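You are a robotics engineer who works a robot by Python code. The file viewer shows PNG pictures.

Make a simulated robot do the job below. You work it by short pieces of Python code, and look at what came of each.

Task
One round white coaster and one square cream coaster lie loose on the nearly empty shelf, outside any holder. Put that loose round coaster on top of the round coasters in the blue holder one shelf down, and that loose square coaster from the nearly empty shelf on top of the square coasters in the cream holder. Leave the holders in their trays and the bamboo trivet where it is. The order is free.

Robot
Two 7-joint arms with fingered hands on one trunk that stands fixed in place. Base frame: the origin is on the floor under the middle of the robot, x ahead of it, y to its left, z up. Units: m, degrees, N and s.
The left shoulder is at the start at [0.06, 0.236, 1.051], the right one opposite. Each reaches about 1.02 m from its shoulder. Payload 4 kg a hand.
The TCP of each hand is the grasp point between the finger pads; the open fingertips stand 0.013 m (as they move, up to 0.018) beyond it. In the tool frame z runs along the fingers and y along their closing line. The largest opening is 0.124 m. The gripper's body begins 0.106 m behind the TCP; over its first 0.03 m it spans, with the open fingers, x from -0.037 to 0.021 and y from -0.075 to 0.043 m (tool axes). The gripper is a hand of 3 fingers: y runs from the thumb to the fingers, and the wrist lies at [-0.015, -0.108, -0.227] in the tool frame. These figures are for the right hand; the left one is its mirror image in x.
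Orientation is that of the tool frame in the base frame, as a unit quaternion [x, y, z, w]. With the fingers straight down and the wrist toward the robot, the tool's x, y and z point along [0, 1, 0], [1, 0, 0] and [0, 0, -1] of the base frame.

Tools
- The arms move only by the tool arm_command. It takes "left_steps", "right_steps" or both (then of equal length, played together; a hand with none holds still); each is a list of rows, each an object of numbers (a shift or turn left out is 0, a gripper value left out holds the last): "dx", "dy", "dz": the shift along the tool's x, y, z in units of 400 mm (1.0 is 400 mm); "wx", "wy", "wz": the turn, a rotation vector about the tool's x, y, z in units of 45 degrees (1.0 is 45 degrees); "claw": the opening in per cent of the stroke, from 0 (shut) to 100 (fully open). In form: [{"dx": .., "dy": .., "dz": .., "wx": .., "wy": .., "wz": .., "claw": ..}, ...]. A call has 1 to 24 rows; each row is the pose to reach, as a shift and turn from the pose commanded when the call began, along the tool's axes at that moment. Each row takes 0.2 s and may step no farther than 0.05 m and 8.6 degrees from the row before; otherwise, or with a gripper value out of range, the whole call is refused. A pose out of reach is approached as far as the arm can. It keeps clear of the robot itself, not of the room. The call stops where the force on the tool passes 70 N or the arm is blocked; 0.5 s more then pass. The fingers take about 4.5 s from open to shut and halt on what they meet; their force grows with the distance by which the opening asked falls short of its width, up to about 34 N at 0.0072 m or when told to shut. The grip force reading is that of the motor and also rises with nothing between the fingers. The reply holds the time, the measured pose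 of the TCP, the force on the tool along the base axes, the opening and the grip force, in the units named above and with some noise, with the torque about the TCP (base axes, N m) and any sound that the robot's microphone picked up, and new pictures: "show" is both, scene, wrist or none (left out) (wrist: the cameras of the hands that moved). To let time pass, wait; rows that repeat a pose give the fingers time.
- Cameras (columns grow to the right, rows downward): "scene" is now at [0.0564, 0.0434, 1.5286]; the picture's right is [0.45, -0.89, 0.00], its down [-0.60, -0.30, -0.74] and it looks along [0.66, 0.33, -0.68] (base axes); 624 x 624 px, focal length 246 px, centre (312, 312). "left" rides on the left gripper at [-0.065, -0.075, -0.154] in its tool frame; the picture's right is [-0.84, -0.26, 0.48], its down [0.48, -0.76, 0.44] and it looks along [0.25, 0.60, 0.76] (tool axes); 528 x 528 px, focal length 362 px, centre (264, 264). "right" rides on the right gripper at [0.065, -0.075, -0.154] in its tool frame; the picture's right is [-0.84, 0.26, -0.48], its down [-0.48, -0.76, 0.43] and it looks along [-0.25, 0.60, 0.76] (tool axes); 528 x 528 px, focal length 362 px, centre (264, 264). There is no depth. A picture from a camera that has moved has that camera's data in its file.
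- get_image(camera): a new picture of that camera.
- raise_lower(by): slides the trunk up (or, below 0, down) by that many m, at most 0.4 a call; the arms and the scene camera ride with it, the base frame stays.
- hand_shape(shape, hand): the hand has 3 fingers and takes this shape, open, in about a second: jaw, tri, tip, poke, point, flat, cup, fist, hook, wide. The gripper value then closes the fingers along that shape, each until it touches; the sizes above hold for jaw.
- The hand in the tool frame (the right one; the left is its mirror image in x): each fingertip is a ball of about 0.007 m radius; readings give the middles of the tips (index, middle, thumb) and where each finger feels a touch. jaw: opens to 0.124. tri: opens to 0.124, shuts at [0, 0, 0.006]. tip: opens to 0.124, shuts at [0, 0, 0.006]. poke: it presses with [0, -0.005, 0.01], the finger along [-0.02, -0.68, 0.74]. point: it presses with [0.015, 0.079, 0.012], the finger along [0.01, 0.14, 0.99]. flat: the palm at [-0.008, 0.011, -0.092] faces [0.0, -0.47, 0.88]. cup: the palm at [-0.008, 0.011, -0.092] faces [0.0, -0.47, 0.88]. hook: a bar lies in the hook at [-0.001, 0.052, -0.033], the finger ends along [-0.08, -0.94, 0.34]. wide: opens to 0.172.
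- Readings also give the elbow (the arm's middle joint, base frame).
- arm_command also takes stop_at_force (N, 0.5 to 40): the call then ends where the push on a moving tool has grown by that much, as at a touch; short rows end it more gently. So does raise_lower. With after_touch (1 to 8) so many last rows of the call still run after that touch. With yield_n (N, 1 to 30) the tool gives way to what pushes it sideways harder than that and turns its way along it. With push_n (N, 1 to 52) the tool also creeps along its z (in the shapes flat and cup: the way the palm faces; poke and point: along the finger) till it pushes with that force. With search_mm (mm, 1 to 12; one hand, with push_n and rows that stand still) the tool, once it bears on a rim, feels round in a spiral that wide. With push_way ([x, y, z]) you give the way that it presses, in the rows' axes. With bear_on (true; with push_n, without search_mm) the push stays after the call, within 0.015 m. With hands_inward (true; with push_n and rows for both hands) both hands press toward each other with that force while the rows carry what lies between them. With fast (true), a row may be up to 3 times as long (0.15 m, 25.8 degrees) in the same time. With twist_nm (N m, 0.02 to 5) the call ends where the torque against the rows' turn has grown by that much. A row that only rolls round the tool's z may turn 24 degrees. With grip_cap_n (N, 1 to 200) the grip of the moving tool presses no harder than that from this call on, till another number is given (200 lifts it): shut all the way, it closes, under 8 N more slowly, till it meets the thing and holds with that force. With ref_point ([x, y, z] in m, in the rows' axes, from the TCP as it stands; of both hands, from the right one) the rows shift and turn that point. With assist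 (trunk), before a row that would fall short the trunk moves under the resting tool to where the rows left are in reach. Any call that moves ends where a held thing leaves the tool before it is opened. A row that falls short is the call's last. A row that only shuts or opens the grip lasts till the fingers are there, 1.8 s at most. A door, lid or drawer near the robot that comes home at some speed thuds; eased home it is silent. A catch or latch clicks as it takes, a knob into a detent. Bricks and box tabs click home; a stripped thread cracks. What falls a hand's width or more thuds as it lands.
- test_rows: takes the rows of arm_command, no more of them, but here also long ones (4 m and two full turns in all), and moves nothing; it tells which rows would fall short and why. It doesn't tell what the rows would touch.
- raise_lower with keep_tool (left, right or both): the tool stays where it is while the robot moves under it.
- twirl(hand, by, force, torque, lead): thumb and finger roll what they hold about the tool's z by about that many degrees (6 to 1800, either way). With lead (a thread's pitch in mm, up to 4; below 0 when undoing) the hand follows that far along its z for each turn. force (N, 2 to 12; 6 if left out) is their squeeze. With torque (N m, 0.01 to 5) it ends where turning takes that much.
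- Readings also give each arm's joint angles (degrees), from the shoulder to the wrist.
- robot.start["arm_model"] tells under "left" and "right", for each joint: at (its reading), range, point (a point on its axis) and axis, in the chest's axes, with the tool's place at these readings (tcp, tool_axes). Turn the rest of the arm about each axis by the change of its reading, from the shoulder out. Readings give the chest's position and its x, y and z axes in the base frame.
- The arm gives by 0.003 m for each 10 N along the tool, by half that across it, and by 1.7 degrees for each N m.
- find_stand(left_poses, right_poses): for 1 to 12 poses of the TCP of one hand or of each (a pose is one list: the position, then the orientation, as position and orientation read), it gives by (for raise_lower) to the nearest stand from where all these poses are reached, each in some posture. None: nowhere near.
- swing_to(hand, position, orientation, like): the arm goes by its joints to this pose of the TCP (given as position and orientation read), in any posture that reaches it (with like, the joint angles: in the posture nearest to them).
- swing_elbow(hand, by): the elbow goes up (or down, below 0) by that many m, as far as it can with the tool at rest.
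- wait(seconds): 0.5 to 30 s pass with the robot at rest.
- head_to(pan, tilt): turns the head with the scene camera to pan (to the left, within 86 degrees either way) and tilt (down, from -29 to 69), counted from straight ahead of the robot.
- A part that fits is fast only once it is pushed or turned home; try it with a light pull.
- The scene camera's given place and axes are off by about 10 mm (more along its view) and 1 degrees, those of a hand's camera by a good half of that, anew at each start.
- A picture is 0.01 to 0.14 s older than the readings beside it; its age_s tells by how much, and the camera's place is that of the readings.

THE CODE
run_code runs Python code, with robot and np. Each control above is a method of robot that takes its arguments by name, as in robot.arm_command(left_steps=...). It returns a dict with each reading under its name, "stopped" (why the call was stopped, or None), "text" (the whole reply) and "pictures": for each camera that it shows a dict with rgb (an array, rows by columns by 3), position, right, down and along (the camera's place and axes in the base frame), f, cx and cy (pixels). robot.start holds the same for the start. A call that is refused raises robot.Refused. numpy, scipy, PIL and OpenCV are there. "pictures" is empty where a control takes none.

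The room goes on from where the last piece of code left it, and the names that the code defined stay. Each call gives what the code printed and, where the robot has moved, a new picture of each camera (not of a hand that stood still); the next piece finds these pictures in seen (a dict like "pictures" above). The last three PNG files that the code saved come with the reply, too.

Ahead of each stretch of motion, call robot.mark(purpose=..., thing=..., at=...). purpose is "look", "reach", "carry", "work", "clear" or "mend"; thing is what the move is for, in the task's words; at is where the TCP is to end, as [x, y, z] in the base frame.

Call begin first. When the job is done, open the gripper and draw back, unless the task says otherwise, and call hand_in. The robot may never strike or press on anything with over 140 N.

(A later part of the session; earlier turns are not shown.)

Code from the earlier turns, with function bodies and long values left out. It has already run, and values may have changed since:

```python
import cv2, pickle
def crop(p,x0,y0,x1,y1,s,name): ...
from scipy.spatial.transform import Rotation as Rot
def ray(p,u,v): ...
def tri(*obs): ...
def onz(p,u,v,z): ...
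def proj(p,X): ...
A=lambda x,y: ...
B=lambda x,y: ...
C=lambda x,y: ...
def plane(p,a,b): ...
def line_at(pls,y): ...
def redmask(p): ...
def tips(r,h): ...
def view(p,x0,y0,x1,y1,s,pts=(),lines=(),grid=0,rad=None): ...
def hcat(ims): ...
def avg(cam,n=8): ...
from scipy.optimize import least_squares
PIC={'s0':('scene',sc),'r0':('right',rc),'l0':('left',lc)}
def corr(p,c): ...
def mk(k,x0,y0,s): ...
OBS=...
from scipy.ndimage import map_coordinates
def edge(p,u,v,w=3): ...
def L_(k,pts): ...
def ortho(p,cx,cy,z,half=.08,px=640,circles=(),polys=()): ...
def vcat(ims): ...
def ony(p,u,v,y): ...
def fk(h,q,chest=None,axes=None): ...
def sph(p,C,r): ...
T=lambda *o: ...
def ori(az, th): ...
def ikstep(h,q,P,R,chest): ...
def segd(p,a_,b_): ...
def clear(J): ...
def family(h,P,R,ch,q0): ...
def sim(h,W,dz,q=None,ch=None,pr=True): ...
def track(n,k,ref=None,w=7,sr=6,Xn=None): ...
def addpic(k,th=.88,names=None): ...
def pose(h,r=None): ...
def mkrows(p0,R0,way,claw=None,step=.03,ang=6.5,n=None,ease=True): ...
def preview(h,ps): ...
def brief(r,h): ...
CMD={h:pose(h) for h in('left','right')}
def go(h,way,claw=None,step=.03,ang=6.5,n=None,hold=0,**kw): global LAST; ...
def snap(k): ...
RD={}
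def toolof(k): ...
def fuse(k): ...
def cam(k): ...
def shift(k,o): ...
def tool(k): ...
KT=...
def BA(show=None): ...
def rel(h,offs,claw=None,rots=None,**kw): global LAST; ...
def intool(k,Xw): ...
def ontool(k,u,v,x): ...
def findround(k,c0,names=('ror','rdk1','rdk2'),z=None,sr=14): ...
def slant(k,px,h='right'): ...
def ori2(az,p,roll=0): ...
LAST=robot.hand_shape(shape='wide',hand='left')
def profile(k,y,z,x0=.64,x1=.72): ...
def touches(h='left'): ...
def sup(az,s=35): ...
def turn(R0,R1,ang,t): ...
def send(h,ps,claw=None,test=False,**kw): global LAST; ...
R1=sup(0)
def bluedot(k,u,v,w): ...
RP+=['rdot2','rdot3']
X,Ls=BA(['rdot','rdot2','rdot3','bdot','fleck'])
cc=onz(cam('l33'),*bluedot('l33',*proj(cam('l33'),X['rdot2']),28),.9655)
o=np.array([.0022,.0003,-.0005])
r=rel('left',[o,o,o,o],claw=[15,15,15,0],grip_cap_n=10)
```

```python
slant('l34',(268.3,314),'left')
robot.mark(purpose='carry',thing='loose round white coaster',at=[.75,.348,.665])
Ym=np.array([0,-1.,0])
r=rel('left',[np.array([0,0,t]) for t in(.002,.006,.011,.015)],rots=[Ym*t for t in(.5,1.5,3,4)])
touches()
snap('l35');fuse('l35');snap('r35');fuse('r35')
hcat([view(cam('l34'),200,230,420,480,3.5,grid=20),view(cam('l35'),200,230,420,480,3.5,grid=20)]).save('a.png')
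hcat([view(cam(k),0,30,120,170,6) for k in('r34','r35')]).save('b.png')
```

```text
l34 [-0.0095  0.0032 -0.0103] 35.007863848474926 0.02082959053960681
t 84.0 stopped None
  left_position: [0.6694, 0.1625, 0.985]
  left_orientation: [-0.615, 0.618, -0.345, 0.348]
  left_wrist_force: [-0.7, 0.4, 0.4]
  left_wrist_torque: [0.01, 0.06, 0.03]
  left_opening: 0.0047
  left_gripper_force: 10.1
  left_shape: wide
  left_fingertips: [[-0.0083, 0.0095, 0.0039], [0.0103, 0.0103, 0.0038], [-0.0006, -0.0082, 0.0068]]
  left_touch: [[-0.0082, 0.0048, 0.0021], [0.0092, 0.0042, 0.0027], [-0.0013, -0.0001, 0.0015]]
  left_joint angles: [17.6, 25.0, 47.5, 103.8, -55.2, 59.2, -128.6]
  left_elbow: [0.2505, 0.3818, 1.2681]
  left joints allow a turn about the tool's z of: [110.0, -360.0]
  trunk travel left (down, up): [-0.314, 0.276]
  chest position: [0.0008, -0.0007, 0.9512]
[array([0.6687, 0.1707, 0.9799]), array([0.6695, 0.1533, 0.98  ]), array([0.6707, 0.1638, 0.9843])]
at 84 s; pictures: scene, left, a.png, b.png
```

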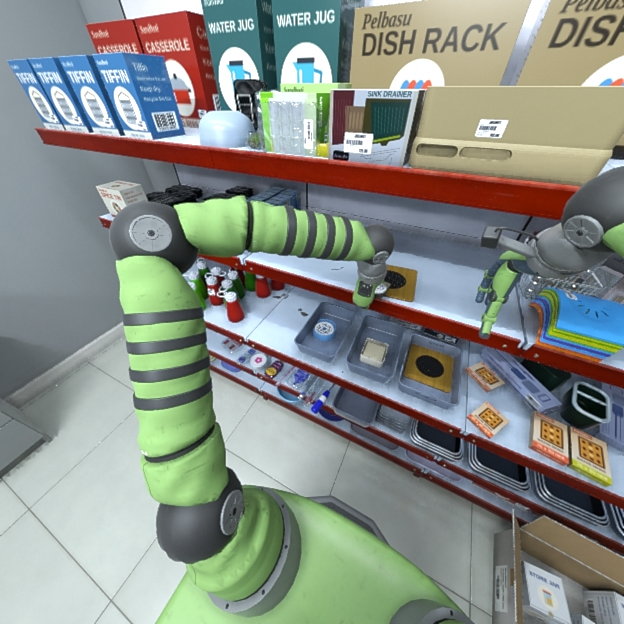

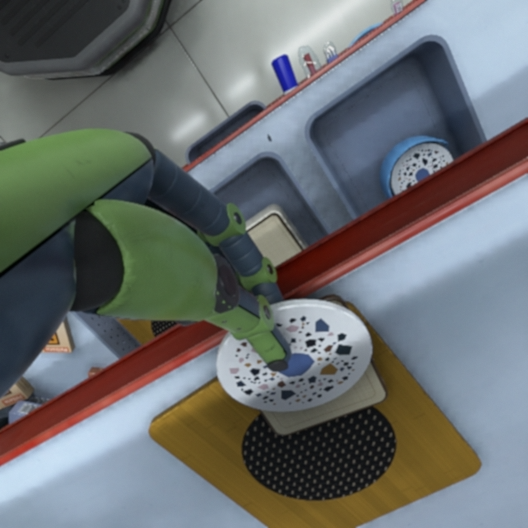

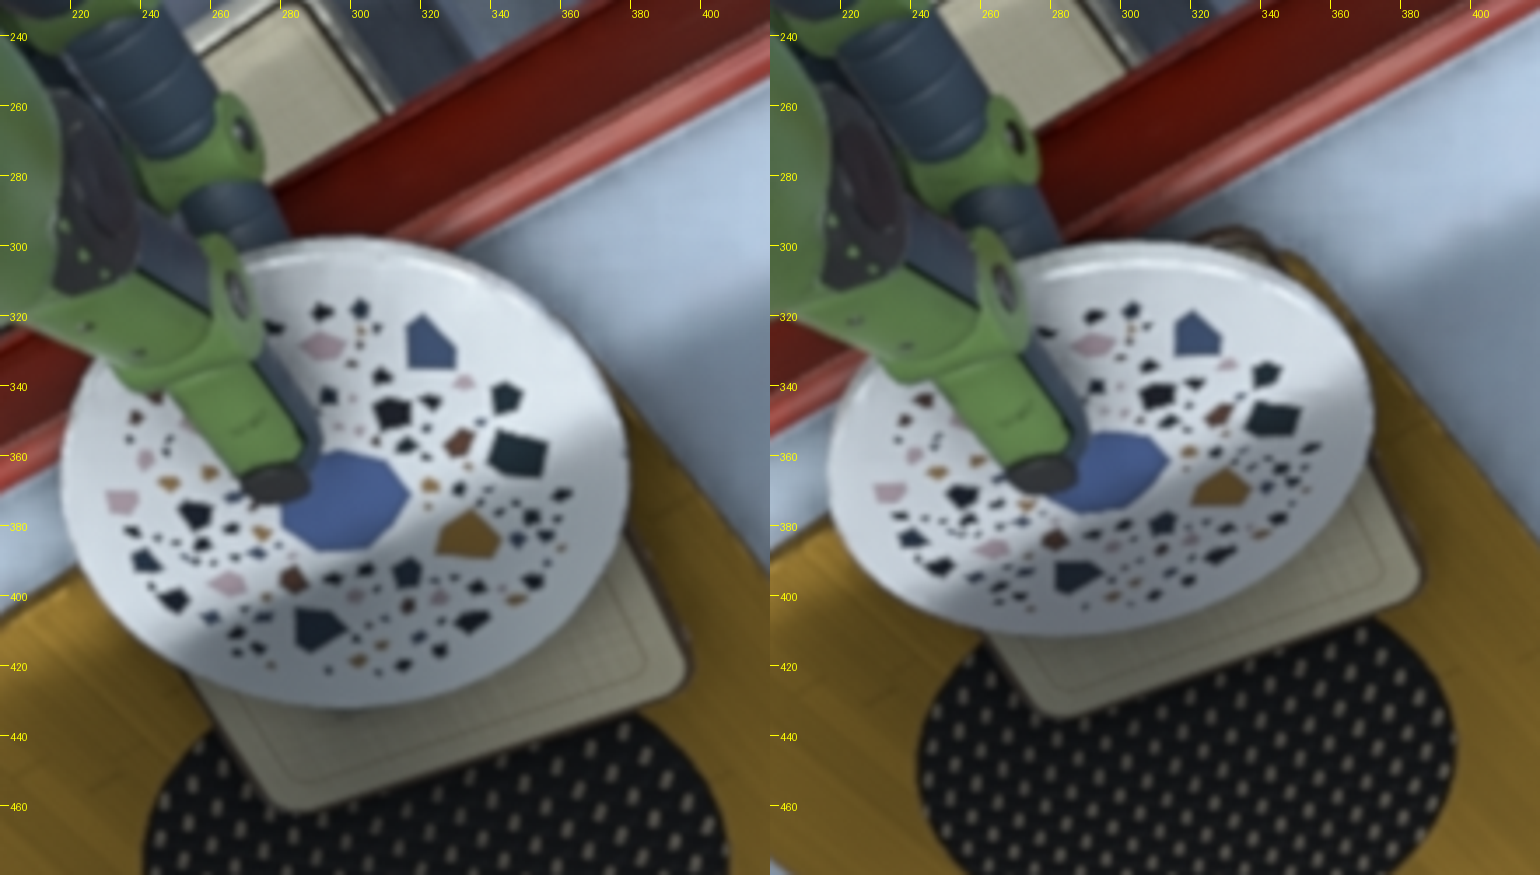

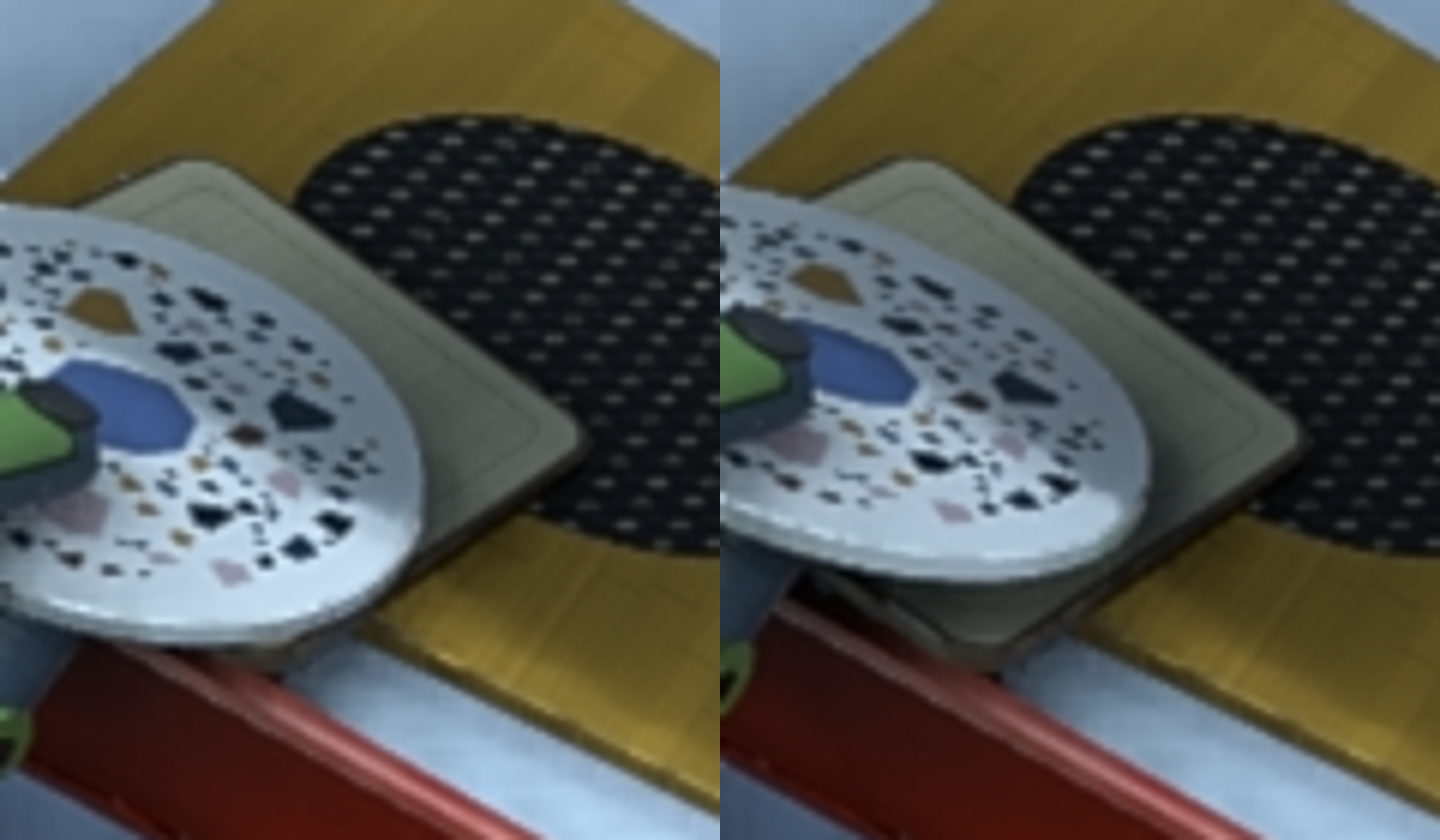

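```python
from scipy.ndimage import gaussian_filter
def gray(k,s):
    g=np.log(PIC[k][1]['rgb'].astype(float).mean(2)+10);return gaussian_filter(g,s)-gaussian_filter(g,s*4+4)
gg=np.arange(-.034,.0341,.0008);GX,GY=np.meshgrid(gg,gg);mk_=(np.hypot(GX,GY)<.034)&(GX>-.027);TP=np.stack([GX[mk_],GY[mk_],0*GX[mk_]],1)
C32=onz(cam('l32'),*OBS['rdot2'][1][1:3],.9655)
def samp(im,uv):return map_coordinates(im,[uv[:,1]-.5,uv[:,0]-.5],order=1,mode='nearest')
def coasterpose(ks,c0,rv0):
    x=np.r_[c0,rv0]
    for s in(3,1.5,.8):
        ref=samp(gray('l32',s),proj(cam('l32'),C32+TP));G_=[];M_=[]
        for k in ks:
            G_.append(gray(k,s*(1 if k[0]=='l' else .55)));im=PIC[k][1]['rgb'].astype(float)
            gm=cv2.dilate(((im[...,1]>1.12*im[...,0])&(im[...,1]>1.15*im[...,2])).astype(np.uint8),np.ones((33,33) if k[0]=='l' else (19,19),np.uint8))
            uv=proj(cam(k),x[:3]+Rot.from_rotvec(x[3:]).apply(TP));M_.append((samp(gm.astype(float),uv)<.5)&(uv.min(1)>2))
        def f_(x):
            Pw=x[:3]+Rot.from_rotvec(x[3:]).apply(TP);return np.concatenate([(samp(g_,proj(cam(k),Pw))-ref)[m_] for k,g_,m_ in zip(ks,G_,M_)])
        o=least_squares(f_,x,x_scale=[.001]*3+[.03]*3,diff_step=None,loss='soft_l1',f_scale=.1);x=o.x
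    print('rms',o.fun.std().round(3),'of',ref.std().round(3),'centre',x[:3],'roll,pitch(down),yaw',np.degrees(x[3:]).round(1))
    return x[:3],Rot.from_rotvec(x[3:])
for ks in(['l35'],['l35','r35']):
    cc,Rc=coasterpose(ks,onz(cam('l35'),295.5,365,.978),[0,.17,0]);print(intool('l35',cc),cc-tool('l35')[0])
INH=(intool('l35',cc),tool('l35')[1].inv()*Rc)
for nm,px,x in(('DIP',(270.3,269),-.016),('PIP',(236.5,217),-.017)):
    q=ontool('l35',*px,x);print(nm,q,tool('l35')[1].apply(q))
```

```text
rms 0.046 of 0.269 centre [0.7005 0.1628 0.9767] roll,pitch(down),yaw [-0.3 11.9 -0.2]
[-0.0002 -0.0093  0.0308] [ 0.0312  0.0002 -0.0081]
rms 0.172 of 0.269 centre [0.7005 0.1627 0.9756] roll,pitch(down),yaw [ 1.3 11.5 -0.8]
[-0.0001 -0.0083  0.0314] [ 0.0312  0.0001 -0.0092]
DIP [-0.016   0.0313 -0.0031] [-0.0189  0.0162 -0.025 ]
PIP [-0.017   0.0504 -0.0302] [-0.052   0.0172 -0.0272]
at 84 s; pictures: none, as the robot has not moved
```

```python
CMD['left']=tool('l35')
way=[([.645,.175,.997],sup(1,29)),([.58,.27,.995],sup(9,28)),([.568,.315,.99],sup(14,28))]
rows,ps=mkrows(*CMD['left'],way,step=.025);preview('left',ps)
r=go('left',way,step=.025)
snap('l36');fuse('l36')
P,R_=tool('l36');cc,Rc=coasterpose(['l36'],P+R_.apply(INH[0]),(R_*INH[1]).as_rotvec());print(intool('l36',cc),np.degrees((R_.inv()*Rc*INH[1].inv()).as_rotvec()))
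```

```text
[0.632 0.187 0.997] [  23.   17.   49.  112.  -53.   54. -128.] wr [0.485 0.167 1.2  ] cam [0.53  0.249 1.136] kn [0.558 0.184 0.946] 0.167
[0.59  0.247 0.996] [  31.    6.   49.  119.  -46.   47. -131.] wr [0.444 0.214 1.197] cam [0.483 0.299 1.134] kn [0.518 0.238 0.944] 0.206
[0.57  0.303 0.992] [  36.   -0.   46.  122.  -42.   44. -135.] wr [0.428 0.256 1.193] cam [0.458 0.344 1.13 ] kn [0.499 0.287 0.94 ] 0.223
[0.568 0.315 0.99 ] [  37.   -1.   45.  123.  -41.   43. -135.] wr [0.426 0.264 1.191] cam [0.455 0.354 1.129] kn [0.497 0.297 0.938] 0.224
t 86.5 stopped None
  left_position: [0.5673, 0.314, 0.988]
  left_orientation: [0.676, -0.528, 0.318, -0.402]
  left_wrist_force: [-0.2, 0.2, 0.1]
  left_wrist_torque: [0.01, 0.02, -0.01]
  left_opening: 0.0034
  left_gripper_force: 9.9
  left_shape: wide
  left_fingertips: [[-0.0069, 0.0101, 0.004], [0.0082, 0.0099, 0.0049], [0.0006, -0.0074, 0.0075]]
  left_touch: [[-0.0077, 0.0063, 0.003], [0.0088, 0.0052, 0.0028], [-0.0007, 0.0007, 0.0011]]
  left_joint angles: [34.7, -1.4, 42.7, 122.9, -40.3, 42.8, -135.9]
  left_elbow: [0.0921, 0.3621, 1.3293]
  left joints allow a turn about the tool's z of: [120.0, -50.0]
  trunk travel left (down, up): [-0.314, 0.276]
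  chest position: [0.0004, -0.0005, 0.9512]
rms 0.069 of 0.269 centre [0.6047 0.325  0.9772] roll,pitch(down),yaw [-4.3 12.1 14.6]
[-0.0016 -0.0089  0.0395] [-4.1379 -0.1283 -3.7188]
at 87 s; pictures: scene, left
```

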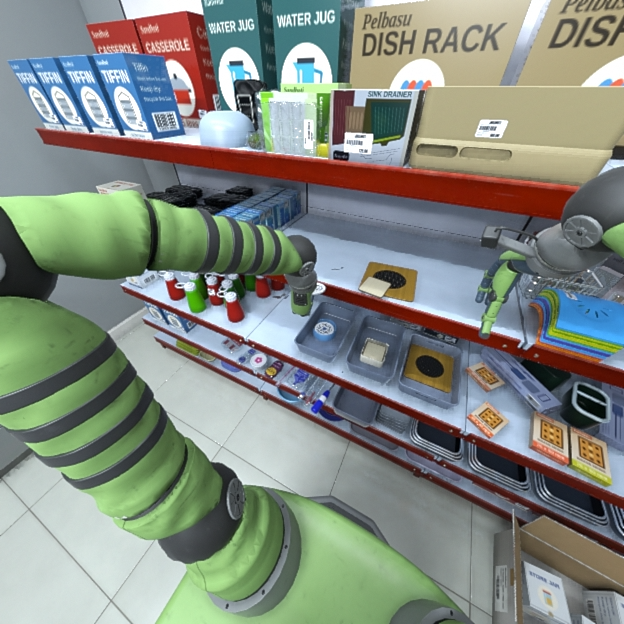

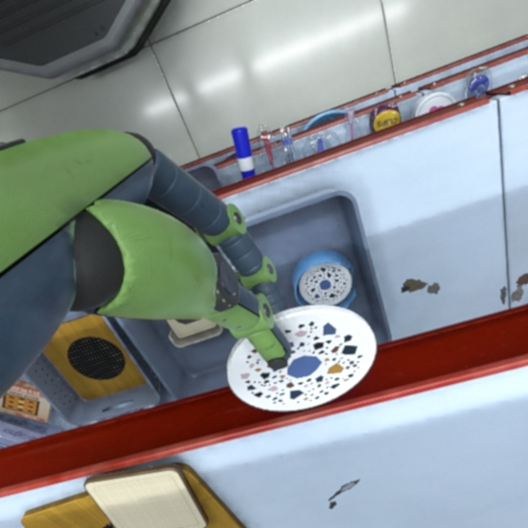

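```python
PIC['l36b']=('left',dict(seen['left']));RD['l36b']=RD['l36'];fuse('l36b')
def ring(c_,R_,r=.043,dz=0):
    th=np.linspace(0,2*np.pi,73);return c_+R_.apply(np.stack([r*np.cos(th),r*np.sin(th),dz+0*th],1))
P5,R5=tool('l35')
hcat([view(cam('l35'),200,250,390,430,4.5,grid=20,lines=[ring(P5+R5.apply(INH[0]),R5*INH[1])],pts=P5+R5.apply(RD['l35']['left_fingertips']),rad=.007),view(cam('l36'),200,250,390,430,4.5,grid=20,lines=[ring(cc,Rc)],pts=P+R_.apply(RD['l36']['left_fingertips']),rad=.007)]).save('a.png')
for k in('l34','l35','l36','l36b'):print(k,bluedot(k,325,328,10))
print(Rc.inv().apply(P+R_.apply(LAST['left_touch'])-cc),Rc.inv().apply(P+R_.apply(LAST['left_fingertips'])-cc))
Rc5=R5*INH[1];c5=P5+R5.apply(INH[0]);print(Rc5.inv().apply(P5+R5.apply(RD['l35']['left_touch'])-c5),Rc5.inv().apply(P5+R5.apply(RD['l35']['left_fingertips'])-c5))
```

```text
l34 (np.float64(322.6478873239437), np.float64(329.14084507042253))
l35 (np.float64(321.6363636363636), np.float64(326.2818181818182))
l36 (np.float64(329.02222222222224), np.float64(329.6666666666667))
l36b (np.float64(329.0824175824176), np.float64(329.65384615384613))
[[-0.0392  0.0067 -0.0045]
 [-0.0393 -0.0098 -0.0041]
 [-0.0396 -0.0005  0.0011]] [[-0.0393  0.0061 -0.0085]
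 [-0.0385 -0.009  -0.0092]
 [-0.0313 -0.0022  0.0071]]
[[-0.0321  0.0077 -0.0025]
 [-0.0312 -0.0096 -0.0019]
 [-0.0309  0.0009  0.0024]] [[-0.032   0.0077 -0.0076]
 [-0.0322 -0.0109 -0.008 ]
 [-0.0232  0.0004  0.0082]]
at 87 s; pictures: a.png
```

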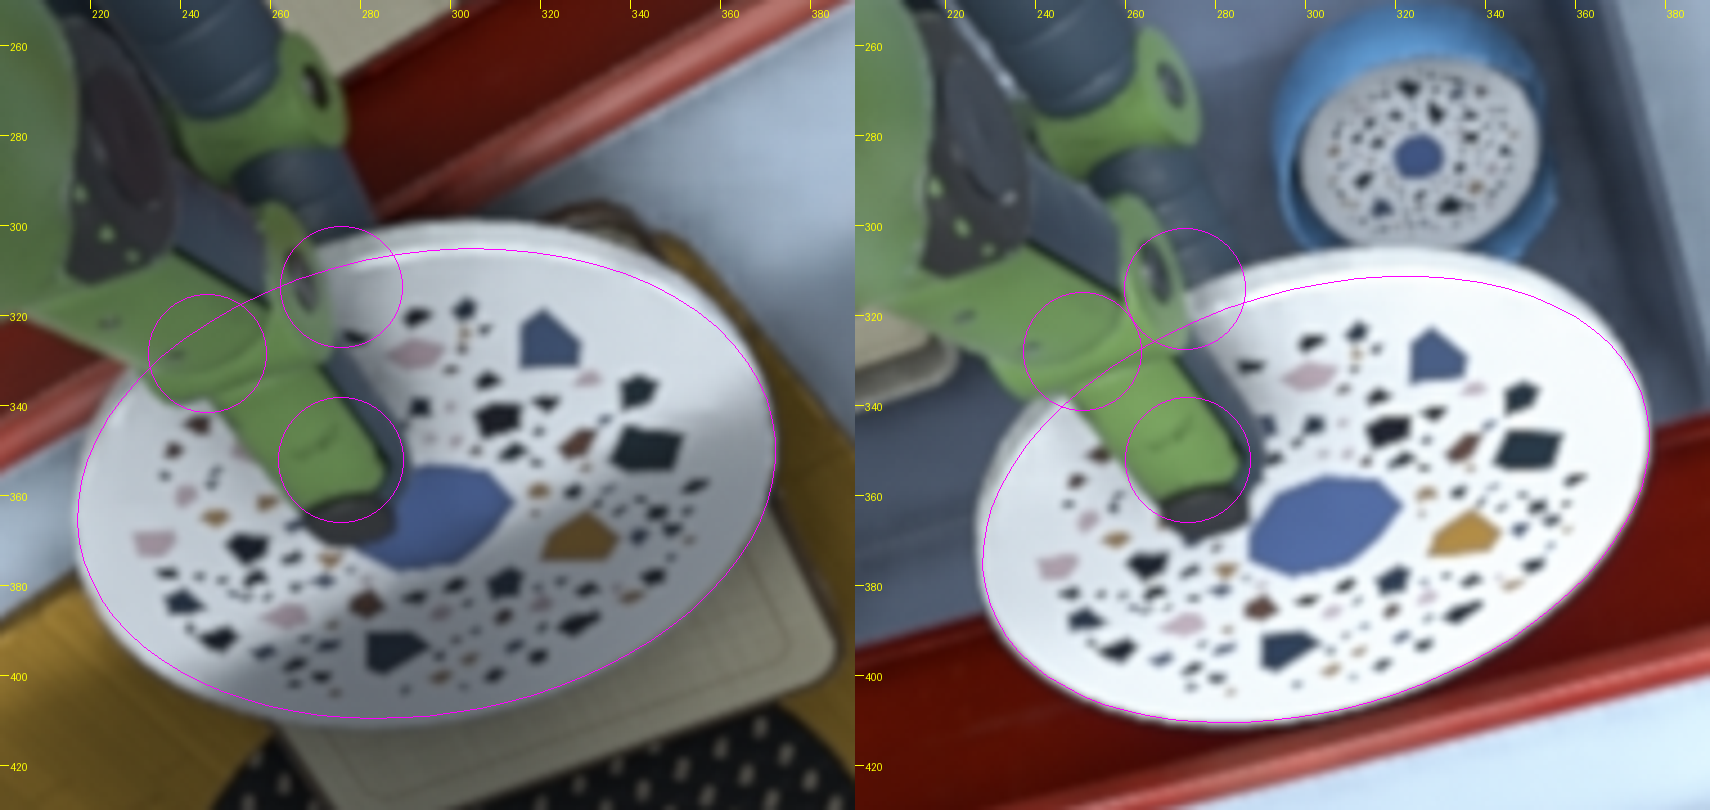

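```python
robot.mark(purpose='mend',thing='loose round white coaster',at=[.667,.314,.986])
INH36=(intool('l36',cc),R_.inv()*Rc)
r=rel('left',[np.array([t,0,-.002*t/.1]) for t in(.048,.094,.1)])
def inhand(k,INH):
    P,R_=tool(k);cc,Rc=coasterpose([k],P+R_.apply(INH[0]),(R_*INH[1]).as_rotvec())
    print('tool',intool(k,cc),'plane s',np.degrees(np.arcsin(-(R_.inv()*Rc).apply([1,0,0])[1])).round(1),'tips in plate',Rc.inv().apply(P+R_.apply(RD[k]['left_fingertips'])-cc).round(4).tolist())
    return (intool(k,cc),R_.inv()*Rc)
snap('l37');fuse('l37');INH37=inhand('l37',INH36)
```

```text
t 87.7 stopped None
  left_position: [0.6691, 0.3139, 0.9875]
  left_orientation: [0.676, -0.527, 0.317, -0.405]
  left_wrist_force: [0.1, -0.6, -0.3]
  left_wrist_torque: [-0.01, 0.04, 0.0]
  left_opening: 0.0034
  left_gripper_force: 10.1
  left_shape: wide
  left_fingertips: [[-0.0069, 0.0101, 0.004], [0.0082, 0.0099, 0.0049], [0.0006, -0.0074, 0.0075]]
  left_touch: [[-0.0074, 0.0065, 0.0026], [0.0098, 0.0047, 0.0035], [-0.0012, 0.0008, 0.0015]]
  left_joint angles: [31.1, 16.7, 45.2, 106.5, -54.0, 52.8, -128.5]
  left_elbow: [0.1958, 0.4098, 1.2822]
  left joints allow a turn about the tool's z of: [120.0, -250.0]
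  trunk travel left (down, up): [-0.314, 0.276]
  chest position: [0.0008, 0.0004, 0.9503]
rms 0.067 of 0.269 centre [0.7064 0.3252 0.9764] roll,pitch(down),yaw [-4.2 12.  14.9]
tool [-0.0016 -0.0089  0.0396] plane s 15.7 tips in plate [[-0.0394, 0.0061, -0.0084], [-0.0386, -0.009, -0.0092], [-0.0313, -0.0022, 0.0071]]
at 88 s; pictures: scene, left
```

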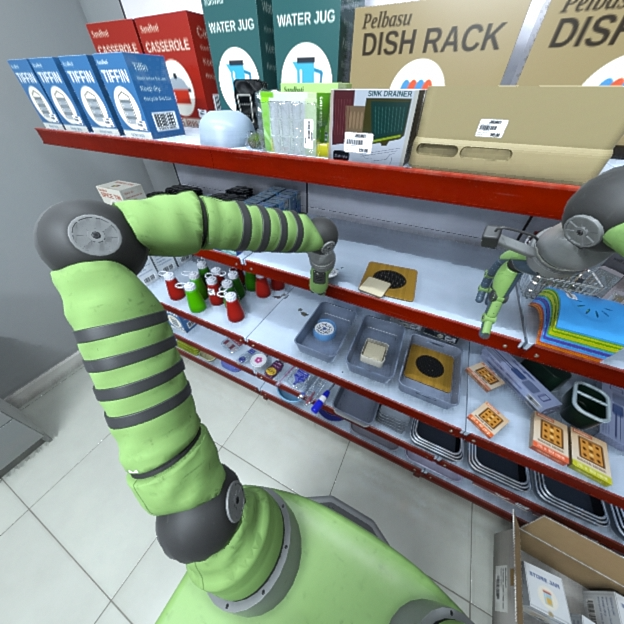

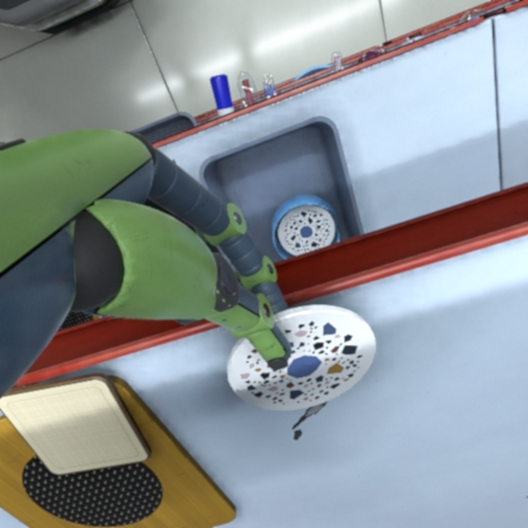

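```python
LAST=robot.wait(seconds=5);brief(LAST,'left')
snap('l38');fuse('l38');INH38=inhand('l38',INH37)
for k in('l36','l37','l38'):print(k,bluedot(k,328,329,10))
```

```text
t 92.7 stopped None
  left_position: [0.6689, 0.3139, 0.9876]
  left_orientation: [0.676, -0.527, 0.317, -0.406]
  left_wrist_force: [0.5, -0.1, -0.3]
  left_mean force: [-0.12, -0.06, -0.34]
  left_wrist_torque: [0.01, 0.0, -0.03]
  left_opening: 0.0034
  left_gripper_force: 9.7
  left_shape: wide
  left_fingertips: [[-0.0069, 0.0101, 0.004], [0.0082, 0.0099, 0.0049], [0.0006, -0.0074, 0.0075]]
  left_touch: [[-0.0076, 0.0058, 0.003], [0.0084, 0.0056, 0.0031], [-0.0009, 0.0014, 0.0006]]
  left_joint angles: [31.1, 16.7, 45.2, 106.5, -54.0, 52.7, -128.5]
  left_elbow: [0.1929, 0.4069, 1.2834]
  trunk travel left (down, up): [-0.314, 0.276]
  chest position: [0.0008, 0.0004, 0.9503]
rms 0.067 of 0.269 centre [0.7062 0.3252 0.9765] roll,pitch(down),yaw [-4.2 11.9 14.9]
tool [-0.0016 -0.0089  0.0396] plane s 15.7 tips in plate [[-0.0394, 0.0061, -0.0084], [-0.0386, -0.009, -0.0092], [-0.0314, -0.0022, 0.0071]]
l36 (np.float64(329.02222222222224), np.float64(329.6666666666667))
l37 (np.float64(329.1304347826087), np.float64(329.6304347826087))
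l38 (np.float64(329.05434782608694), np.float64(329.5326086956522))
at 93 s; pictures: scene
```

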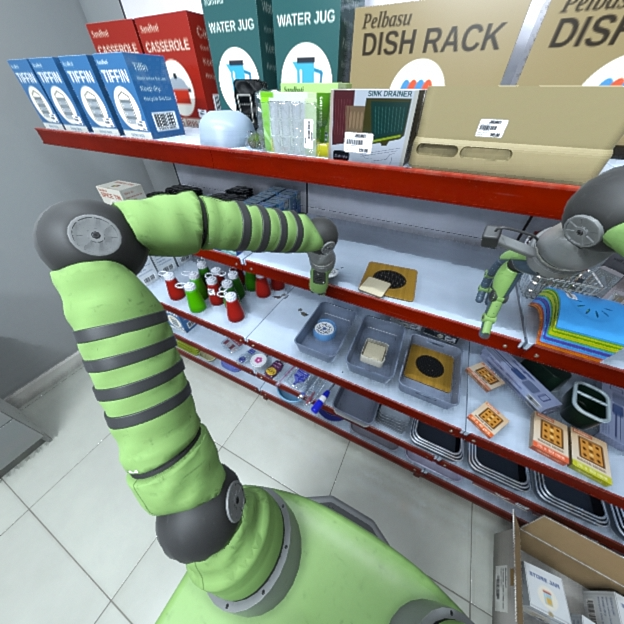

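```python
robot.mark(purpose='carry',thing='loose round white coaster',at=[.74,.338,.67])
r=rel('left',[np.array([-t,0,0]) for t in(.006,.02,.04,.062,.082,.095,.1)])
snap('l39');fuse('l39');I39=inhand('l39',INH38)
if np.linalg.norm(I39[0]-INH38[0])<.001:
    LAST=robot.raise_lower(by=-.275);brief(LAST,'left')
    CMD['left']=(CMD['left'][0]+[0,0,-.275],CMD['left'][1])
    snap('l40');fuse('l40');I40=inhand('l40',I39);snap('r40');fuse('r40');snap('s40')
```

```text
t 94.6 stopped None
  left_position: [0.5702, 0.3145, 0.9869]
  left_orientation: [0.676, -0.527, 0.317, -0.406]
  left_wrist_force: [0.0, -0.4, -0.3]
  left_wrist_torque: [0.01, 0.0, 0.0]
  left_opening: 0.003
  left_gripper_force: 9.8
  left_shape: wide
  left_fingertips: [[-0.0069, 0.0101, 0.004], [0.0082, 0.0099, 0.0049], [0.0006, -0.0074, 0.0075]]
  left_touch: [[-0.008, 0.006, 0.0035], [0.009, 0.0051, 0.0043], [0.0005, 0.0007, 0.0012]]
  left_joint angles: [37.0, -1.0, 45.2, 122.9, -41.4, 42.8, -134.6]
  left_elbow: [0.0937, 0.3607, 1.3313]
  left joints allow a turn about the tool's z of: [120.0, -50.0]
  trunk travel left (down, up): [-0.314, 0.276]
  chest position: [0.0005, 0.0003, 0.9503]
rms 0.07 of 0.269 centre [0.6072 0.3258 0.9766] roll,pitch(down),yaw [-2.6 12.  15. ]
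tool [-0.0014 -0.009   0.0395] plane s 15.8 tips in plate [[-0.0393, 0.0063, -0.0086], [-0.0386, -0.0088, -0.0089], [-0.0312, -0.0017, 0.0071]]
t 98.3 stopped None
  left_position: [0.5685, 0.3153, 0.7131]
  left_orientation: [0.676, -0.527, 0.317, -0.406]
  left_wrist_force: [-0.3, -0.6, -1.6]
  left_wrist_torque: [0.04, 0.04, -0.02]
  left_opening: 0.0047
  left_gripper_force: 10.2
  left_shape: wide
  left_fingertips: [[-0.0081, 0.0097, 0.0054], [0.0082, 0.0099, 0.0049], [-0.0001, -0.0069, 0.0078]]
  left_touch: [[-0.0082, 0.0045, 0.0045], [0.0092, 0.0049, 0.0039], [-0.0009, 0.0012, 0.0024]]
  left_joint angles: [36.7, -1.1, 44.9, 122.7, -41.2, 43.0, -134.8]
  left_elbow: [0.0908, 0.366, 1.0556]
  trunk travel left (down, up): [-0.039, 0.551]
  chest position: [0.0009, -0.0, 0.6764]
rms 0.071 of 0.269 centre [0.6062 0.3263 0.7019] roll,pitch(down),yaw [-2.9 13.6 14.5]
tool [-0.0013 -0.0085  0.0402] plane s 14.2 tips in plate [[-0.0381, 0.0071, -0.009], [-0.0387, -0.0092, -0.0094], [-0.0318, -0.0012, 0.0064]]
at 98 s; pictures: scene, right, left
```

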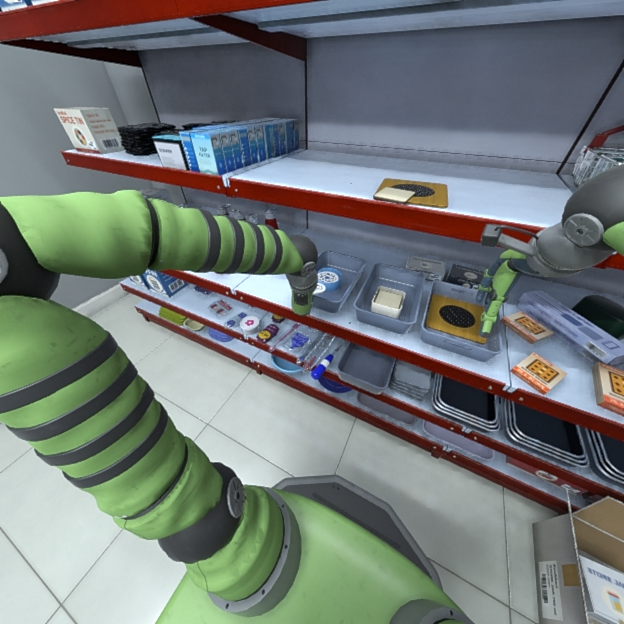

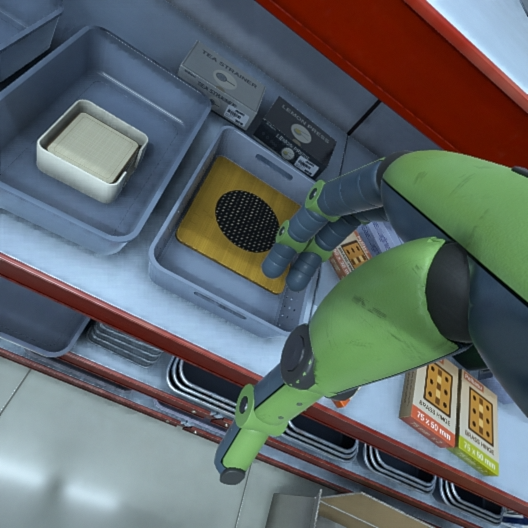

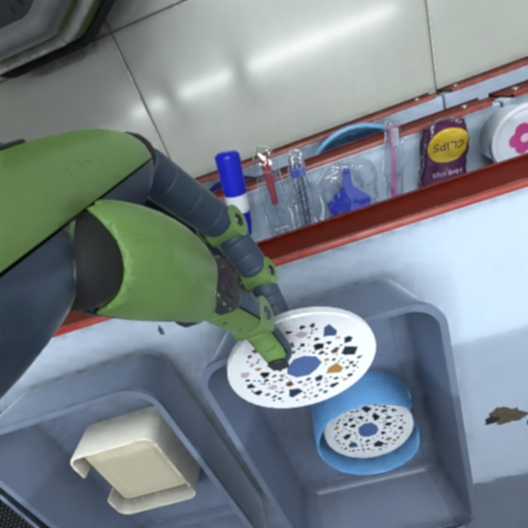

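```python
for k,w in(('l36',12),('l37',12),('l40',18)):
    OBS['bdot'].append((k,*bluedot(k,*proj(cam(k),X['bdot']),w),.5))
OBS['fleck'].append(('l40',161.5,330.5,1.))
print(OBS['bdot'][-3:])
X,Ls=BA(['rdot','bdot','fleck'])
bd=X['bdot']
vcat([hcat([ortho(cam(k),bd[0],bd[1],bd[2]+dz,half=.065,px=520,circles=[(bd[0],bd[1],.05)]) for k in('l32','l1','l40')]) for dz in(.013,.018)]).save('a.png')
hcat([ortho(cam(k),.66,.33,.647,half=.11,px=550) for k in('l32','l37','l40')]).save('b.png')
```

```text
[('l36', np.float64(325.34090909090907), np.float64(285.0681818181818), 0.5), ('l37', np.float64(306.2927927927928), np.float64(232.02252252252254), 0.5), ('l40', np.float64(368.15700483091786), np.float64(429.8333333333333), 0.5)]
rms 0.32767335995518665 worst [('priorleft', 2.0), ('priorleft', 1.9), ('priorleft', 1.4), ('kns0', 1.2), ('box2s0', 1.2), ('ktl2', 1.2)]
scene [ 0.2326 -0.2272 -0.263 ] [ 0.0007 -0.0056  0.0108] sd [0.0028 0.0021 0.0017]
right [-0.0868  0.2191  0.0859] [-0.0021 -0.0007 -0.0022] sd [0.0009 0.0008 0.0016]
left [0.3109 0.5174 0.7716] [-0.001   0.0068 -0.0036] sd [0.0005 0.0005 0.0011]
rdot [0.7849 0.1453 0.9659] [0.0008 0.0006 0.0011]
bdot [0.7806 0.3477 0.6226] [0.0012 0.0004 0.0018]
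fleck [0.6235 0.1965 0.5908] [0.001  0.0008 0.0022]
{'l0': [-0.3, -0.0, -0.0], 'l1': [-0.0, 0.1, -0.1], 'l2': [-0.1, -0.3, -0.2], 'l21': [-0.0, 0.5, 0.2], 'l22': [0.1, -0.1, 0.0], 'l23': [-0.2, -0.2, -0.2], 'l25': [0.1, -0.0, 0.0], 'l3': [0.4, -0.6, 0.0], 'l31': [0.2, 0.5, 0.4], 'l32': [0.1, -0.4, 0.0], 'l36': [0.0, 0.3, 0.0], 'l37': [-0.4, 0.4, -0.2], 'l4': [0.3, 0.2, 0.2], 'l40': [-0.2, -0.6, 0.0], 'r0': [0.0, -0.0, -0.2], 'r1': [-0.2, 0.1, 0.1], 'r22': [0.1, -0.2, 0.0], 's0': [0.2, -0.0, -0.1], 's1': [-0.1, 0.1, 0.2]}
at 98 s; pictures: a.png, b.png
```

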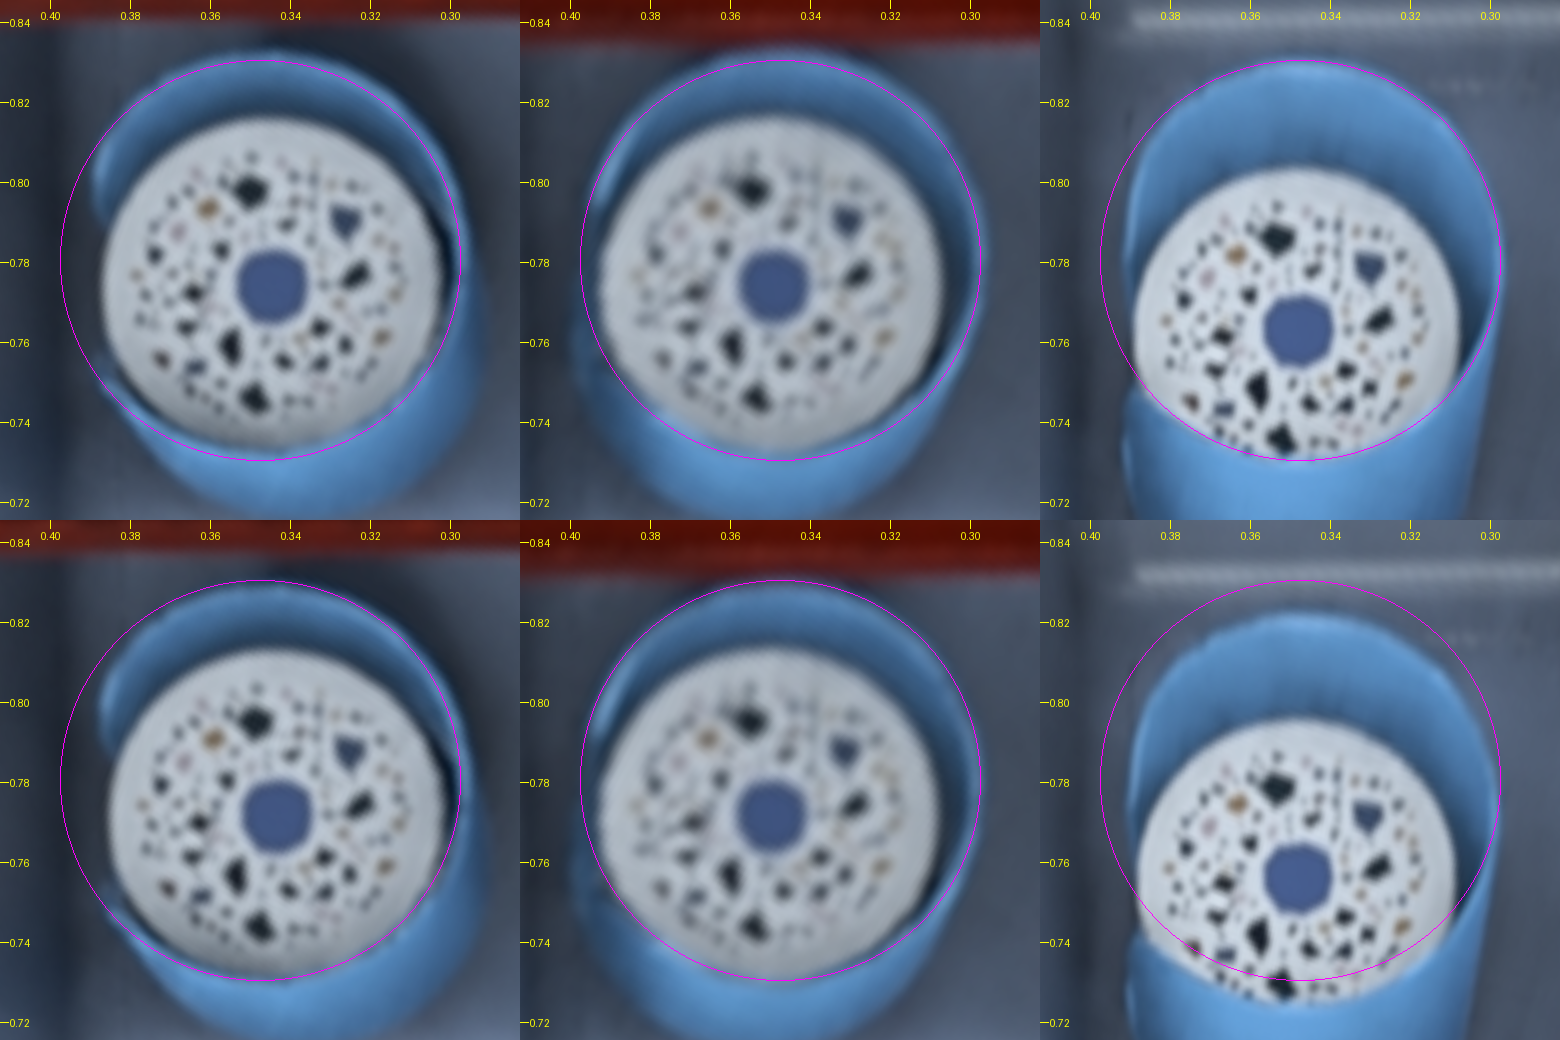

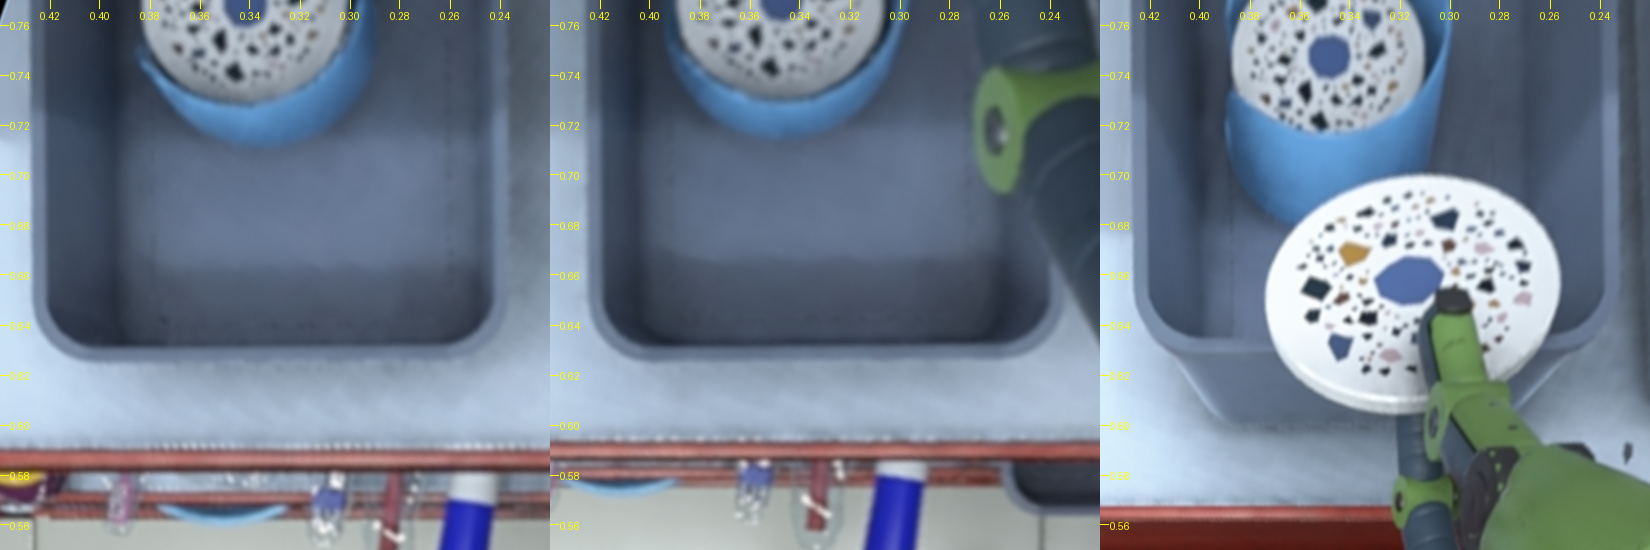

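```python
HB=np.array([.7825,.3463,.634]);F14=np.array([np.cos(np.radians(14)),np.sin(np.radians(14)),0]);L14=np.array([-F14[1],F14[0],0])
I40=inhand('l40',I40)
CMD['left']=tool('l40')
tg=HB-.036*F14+I40[0][0]*L14;tg[2]=.679;print(tg)
way=[([.685,.326,.704],sup(14,28)),([.722,.332,.695],sup(14,29.5)),(tg,sup(14,31))]
rows,ps=mkrows(*CMD['left'],way,step=.018);preview('left',ps)
r=go('left',way,step=.018)
snap('l41');fuse('l41');I41=inhand('l41',I40);snap('s41')
hcat([view(cam('l41'),180,200,420,450,4,grid=20,lines=[ring(HB,Rot.identity(),.0505)]),view(cam('s41'),290,195,390,305,9)]).save('a.png')
```

```text
rms 0.071 of 0.269 centre [0.6054 0.3257 0.7021] roll,pitch(down),yaw [-2.8 13.7 14.5]
tool [-0.0016 -0.0084  0.0397] plane s 14.1 tips in plate [[-0.0376, 0.0069, -0.009], [-0.0383, -0.0094, -0.0094], [-0.0313, -0.0014, 0.0063]]
[0.748 0.336 0.679]
[0.599 0.317 0.712] [  36.    5.   45.  118.  -47.   46. -132.] wr [0.458 0.266 0.914] cam [0.486 0.355 0.851] kn [0.529 0.299 0.661] 0.198
[0.645 0.321 0.709] [  33.   13.   45.  111.  -52.   50. -130.] wr [0.503 0.27  0.91 ] cam [0.531 0.36  0.847] kn [0.574 0.304 0.657] 0.155
[0.693 0.327 0.703] [  30.   21.   43.  102.  -56.   53. -130.] wr [0.552 0.276 0.904] cam [0.58  0.366 0.841] kn [0.623 0.31  0.651] 0.113
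[0.733 0.334 0.69 ] [  28.   28.   42.   94.  -57.   57. -133.] wr [0.598 0.285 0.897] cam [0.624 0.374 0.832] kn [0.66  0.316 0.641] 0.075
[0.748 0.336 0.679] [  27.   31.   42.   90.  -57.   59. -134.] wr [0.617 0.288 0.888] cam [0.642 0.377 0.823] kn [0.675 0.318 0.631] 0.061
t 101.6 stopped None
  left_position: [0.7474, 0.3355, 0.6778]
  left_orientation: [0.687, -0.535, 0.304, -0.388]
  left_wrist_force: [-0.1, 0.7, -0.2]
  left_wrist_torque: [-0.03, 0.02, 0.03]
  left_opening: 0.0042
  left_gripper_force: 9.6
  left_shape: wide
  left_fingertips: [[-0.0081, 0.0097, 0.0054], [0.0085, 0.0097, 0.0061], [-0.0008, -0.0067, 0.0076]]
  left_touch: [[-0.0083, 0.0048, 0.0038], [0.0091, 0.0047, 0.0036], [-0.0013, 0.0013, 0.002]]
  left_joint angles: [27.2, 30.3, 41.9, 91.0, -57.4, 58.4, -133.5]
  left_elbow: [0.2725, 0.4245, 0.9573]
  left joints allow a turn about the tool's z of: [170.0, -360.0]
  trunk travel left (down, up): [-0.039, 0.551]
  chest position: [0.0013, 0.0001, 0.6764]
rms 0.07 of 0.269 centre [0.7838 0.3475 0.6645] roll,pitch(down),yaw [-2.8 16.1 15.3]
tool [-0.0024 -0.0085  0.0399] plane s 14.6 tips in plate [[-0.0379, 0.0067, -0.0088], [-0.0376, -0.0099, -0.0093], [-0.0318, -0.001, 0.0064]]
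at 102 s; pictures: scene, left, a.png
```

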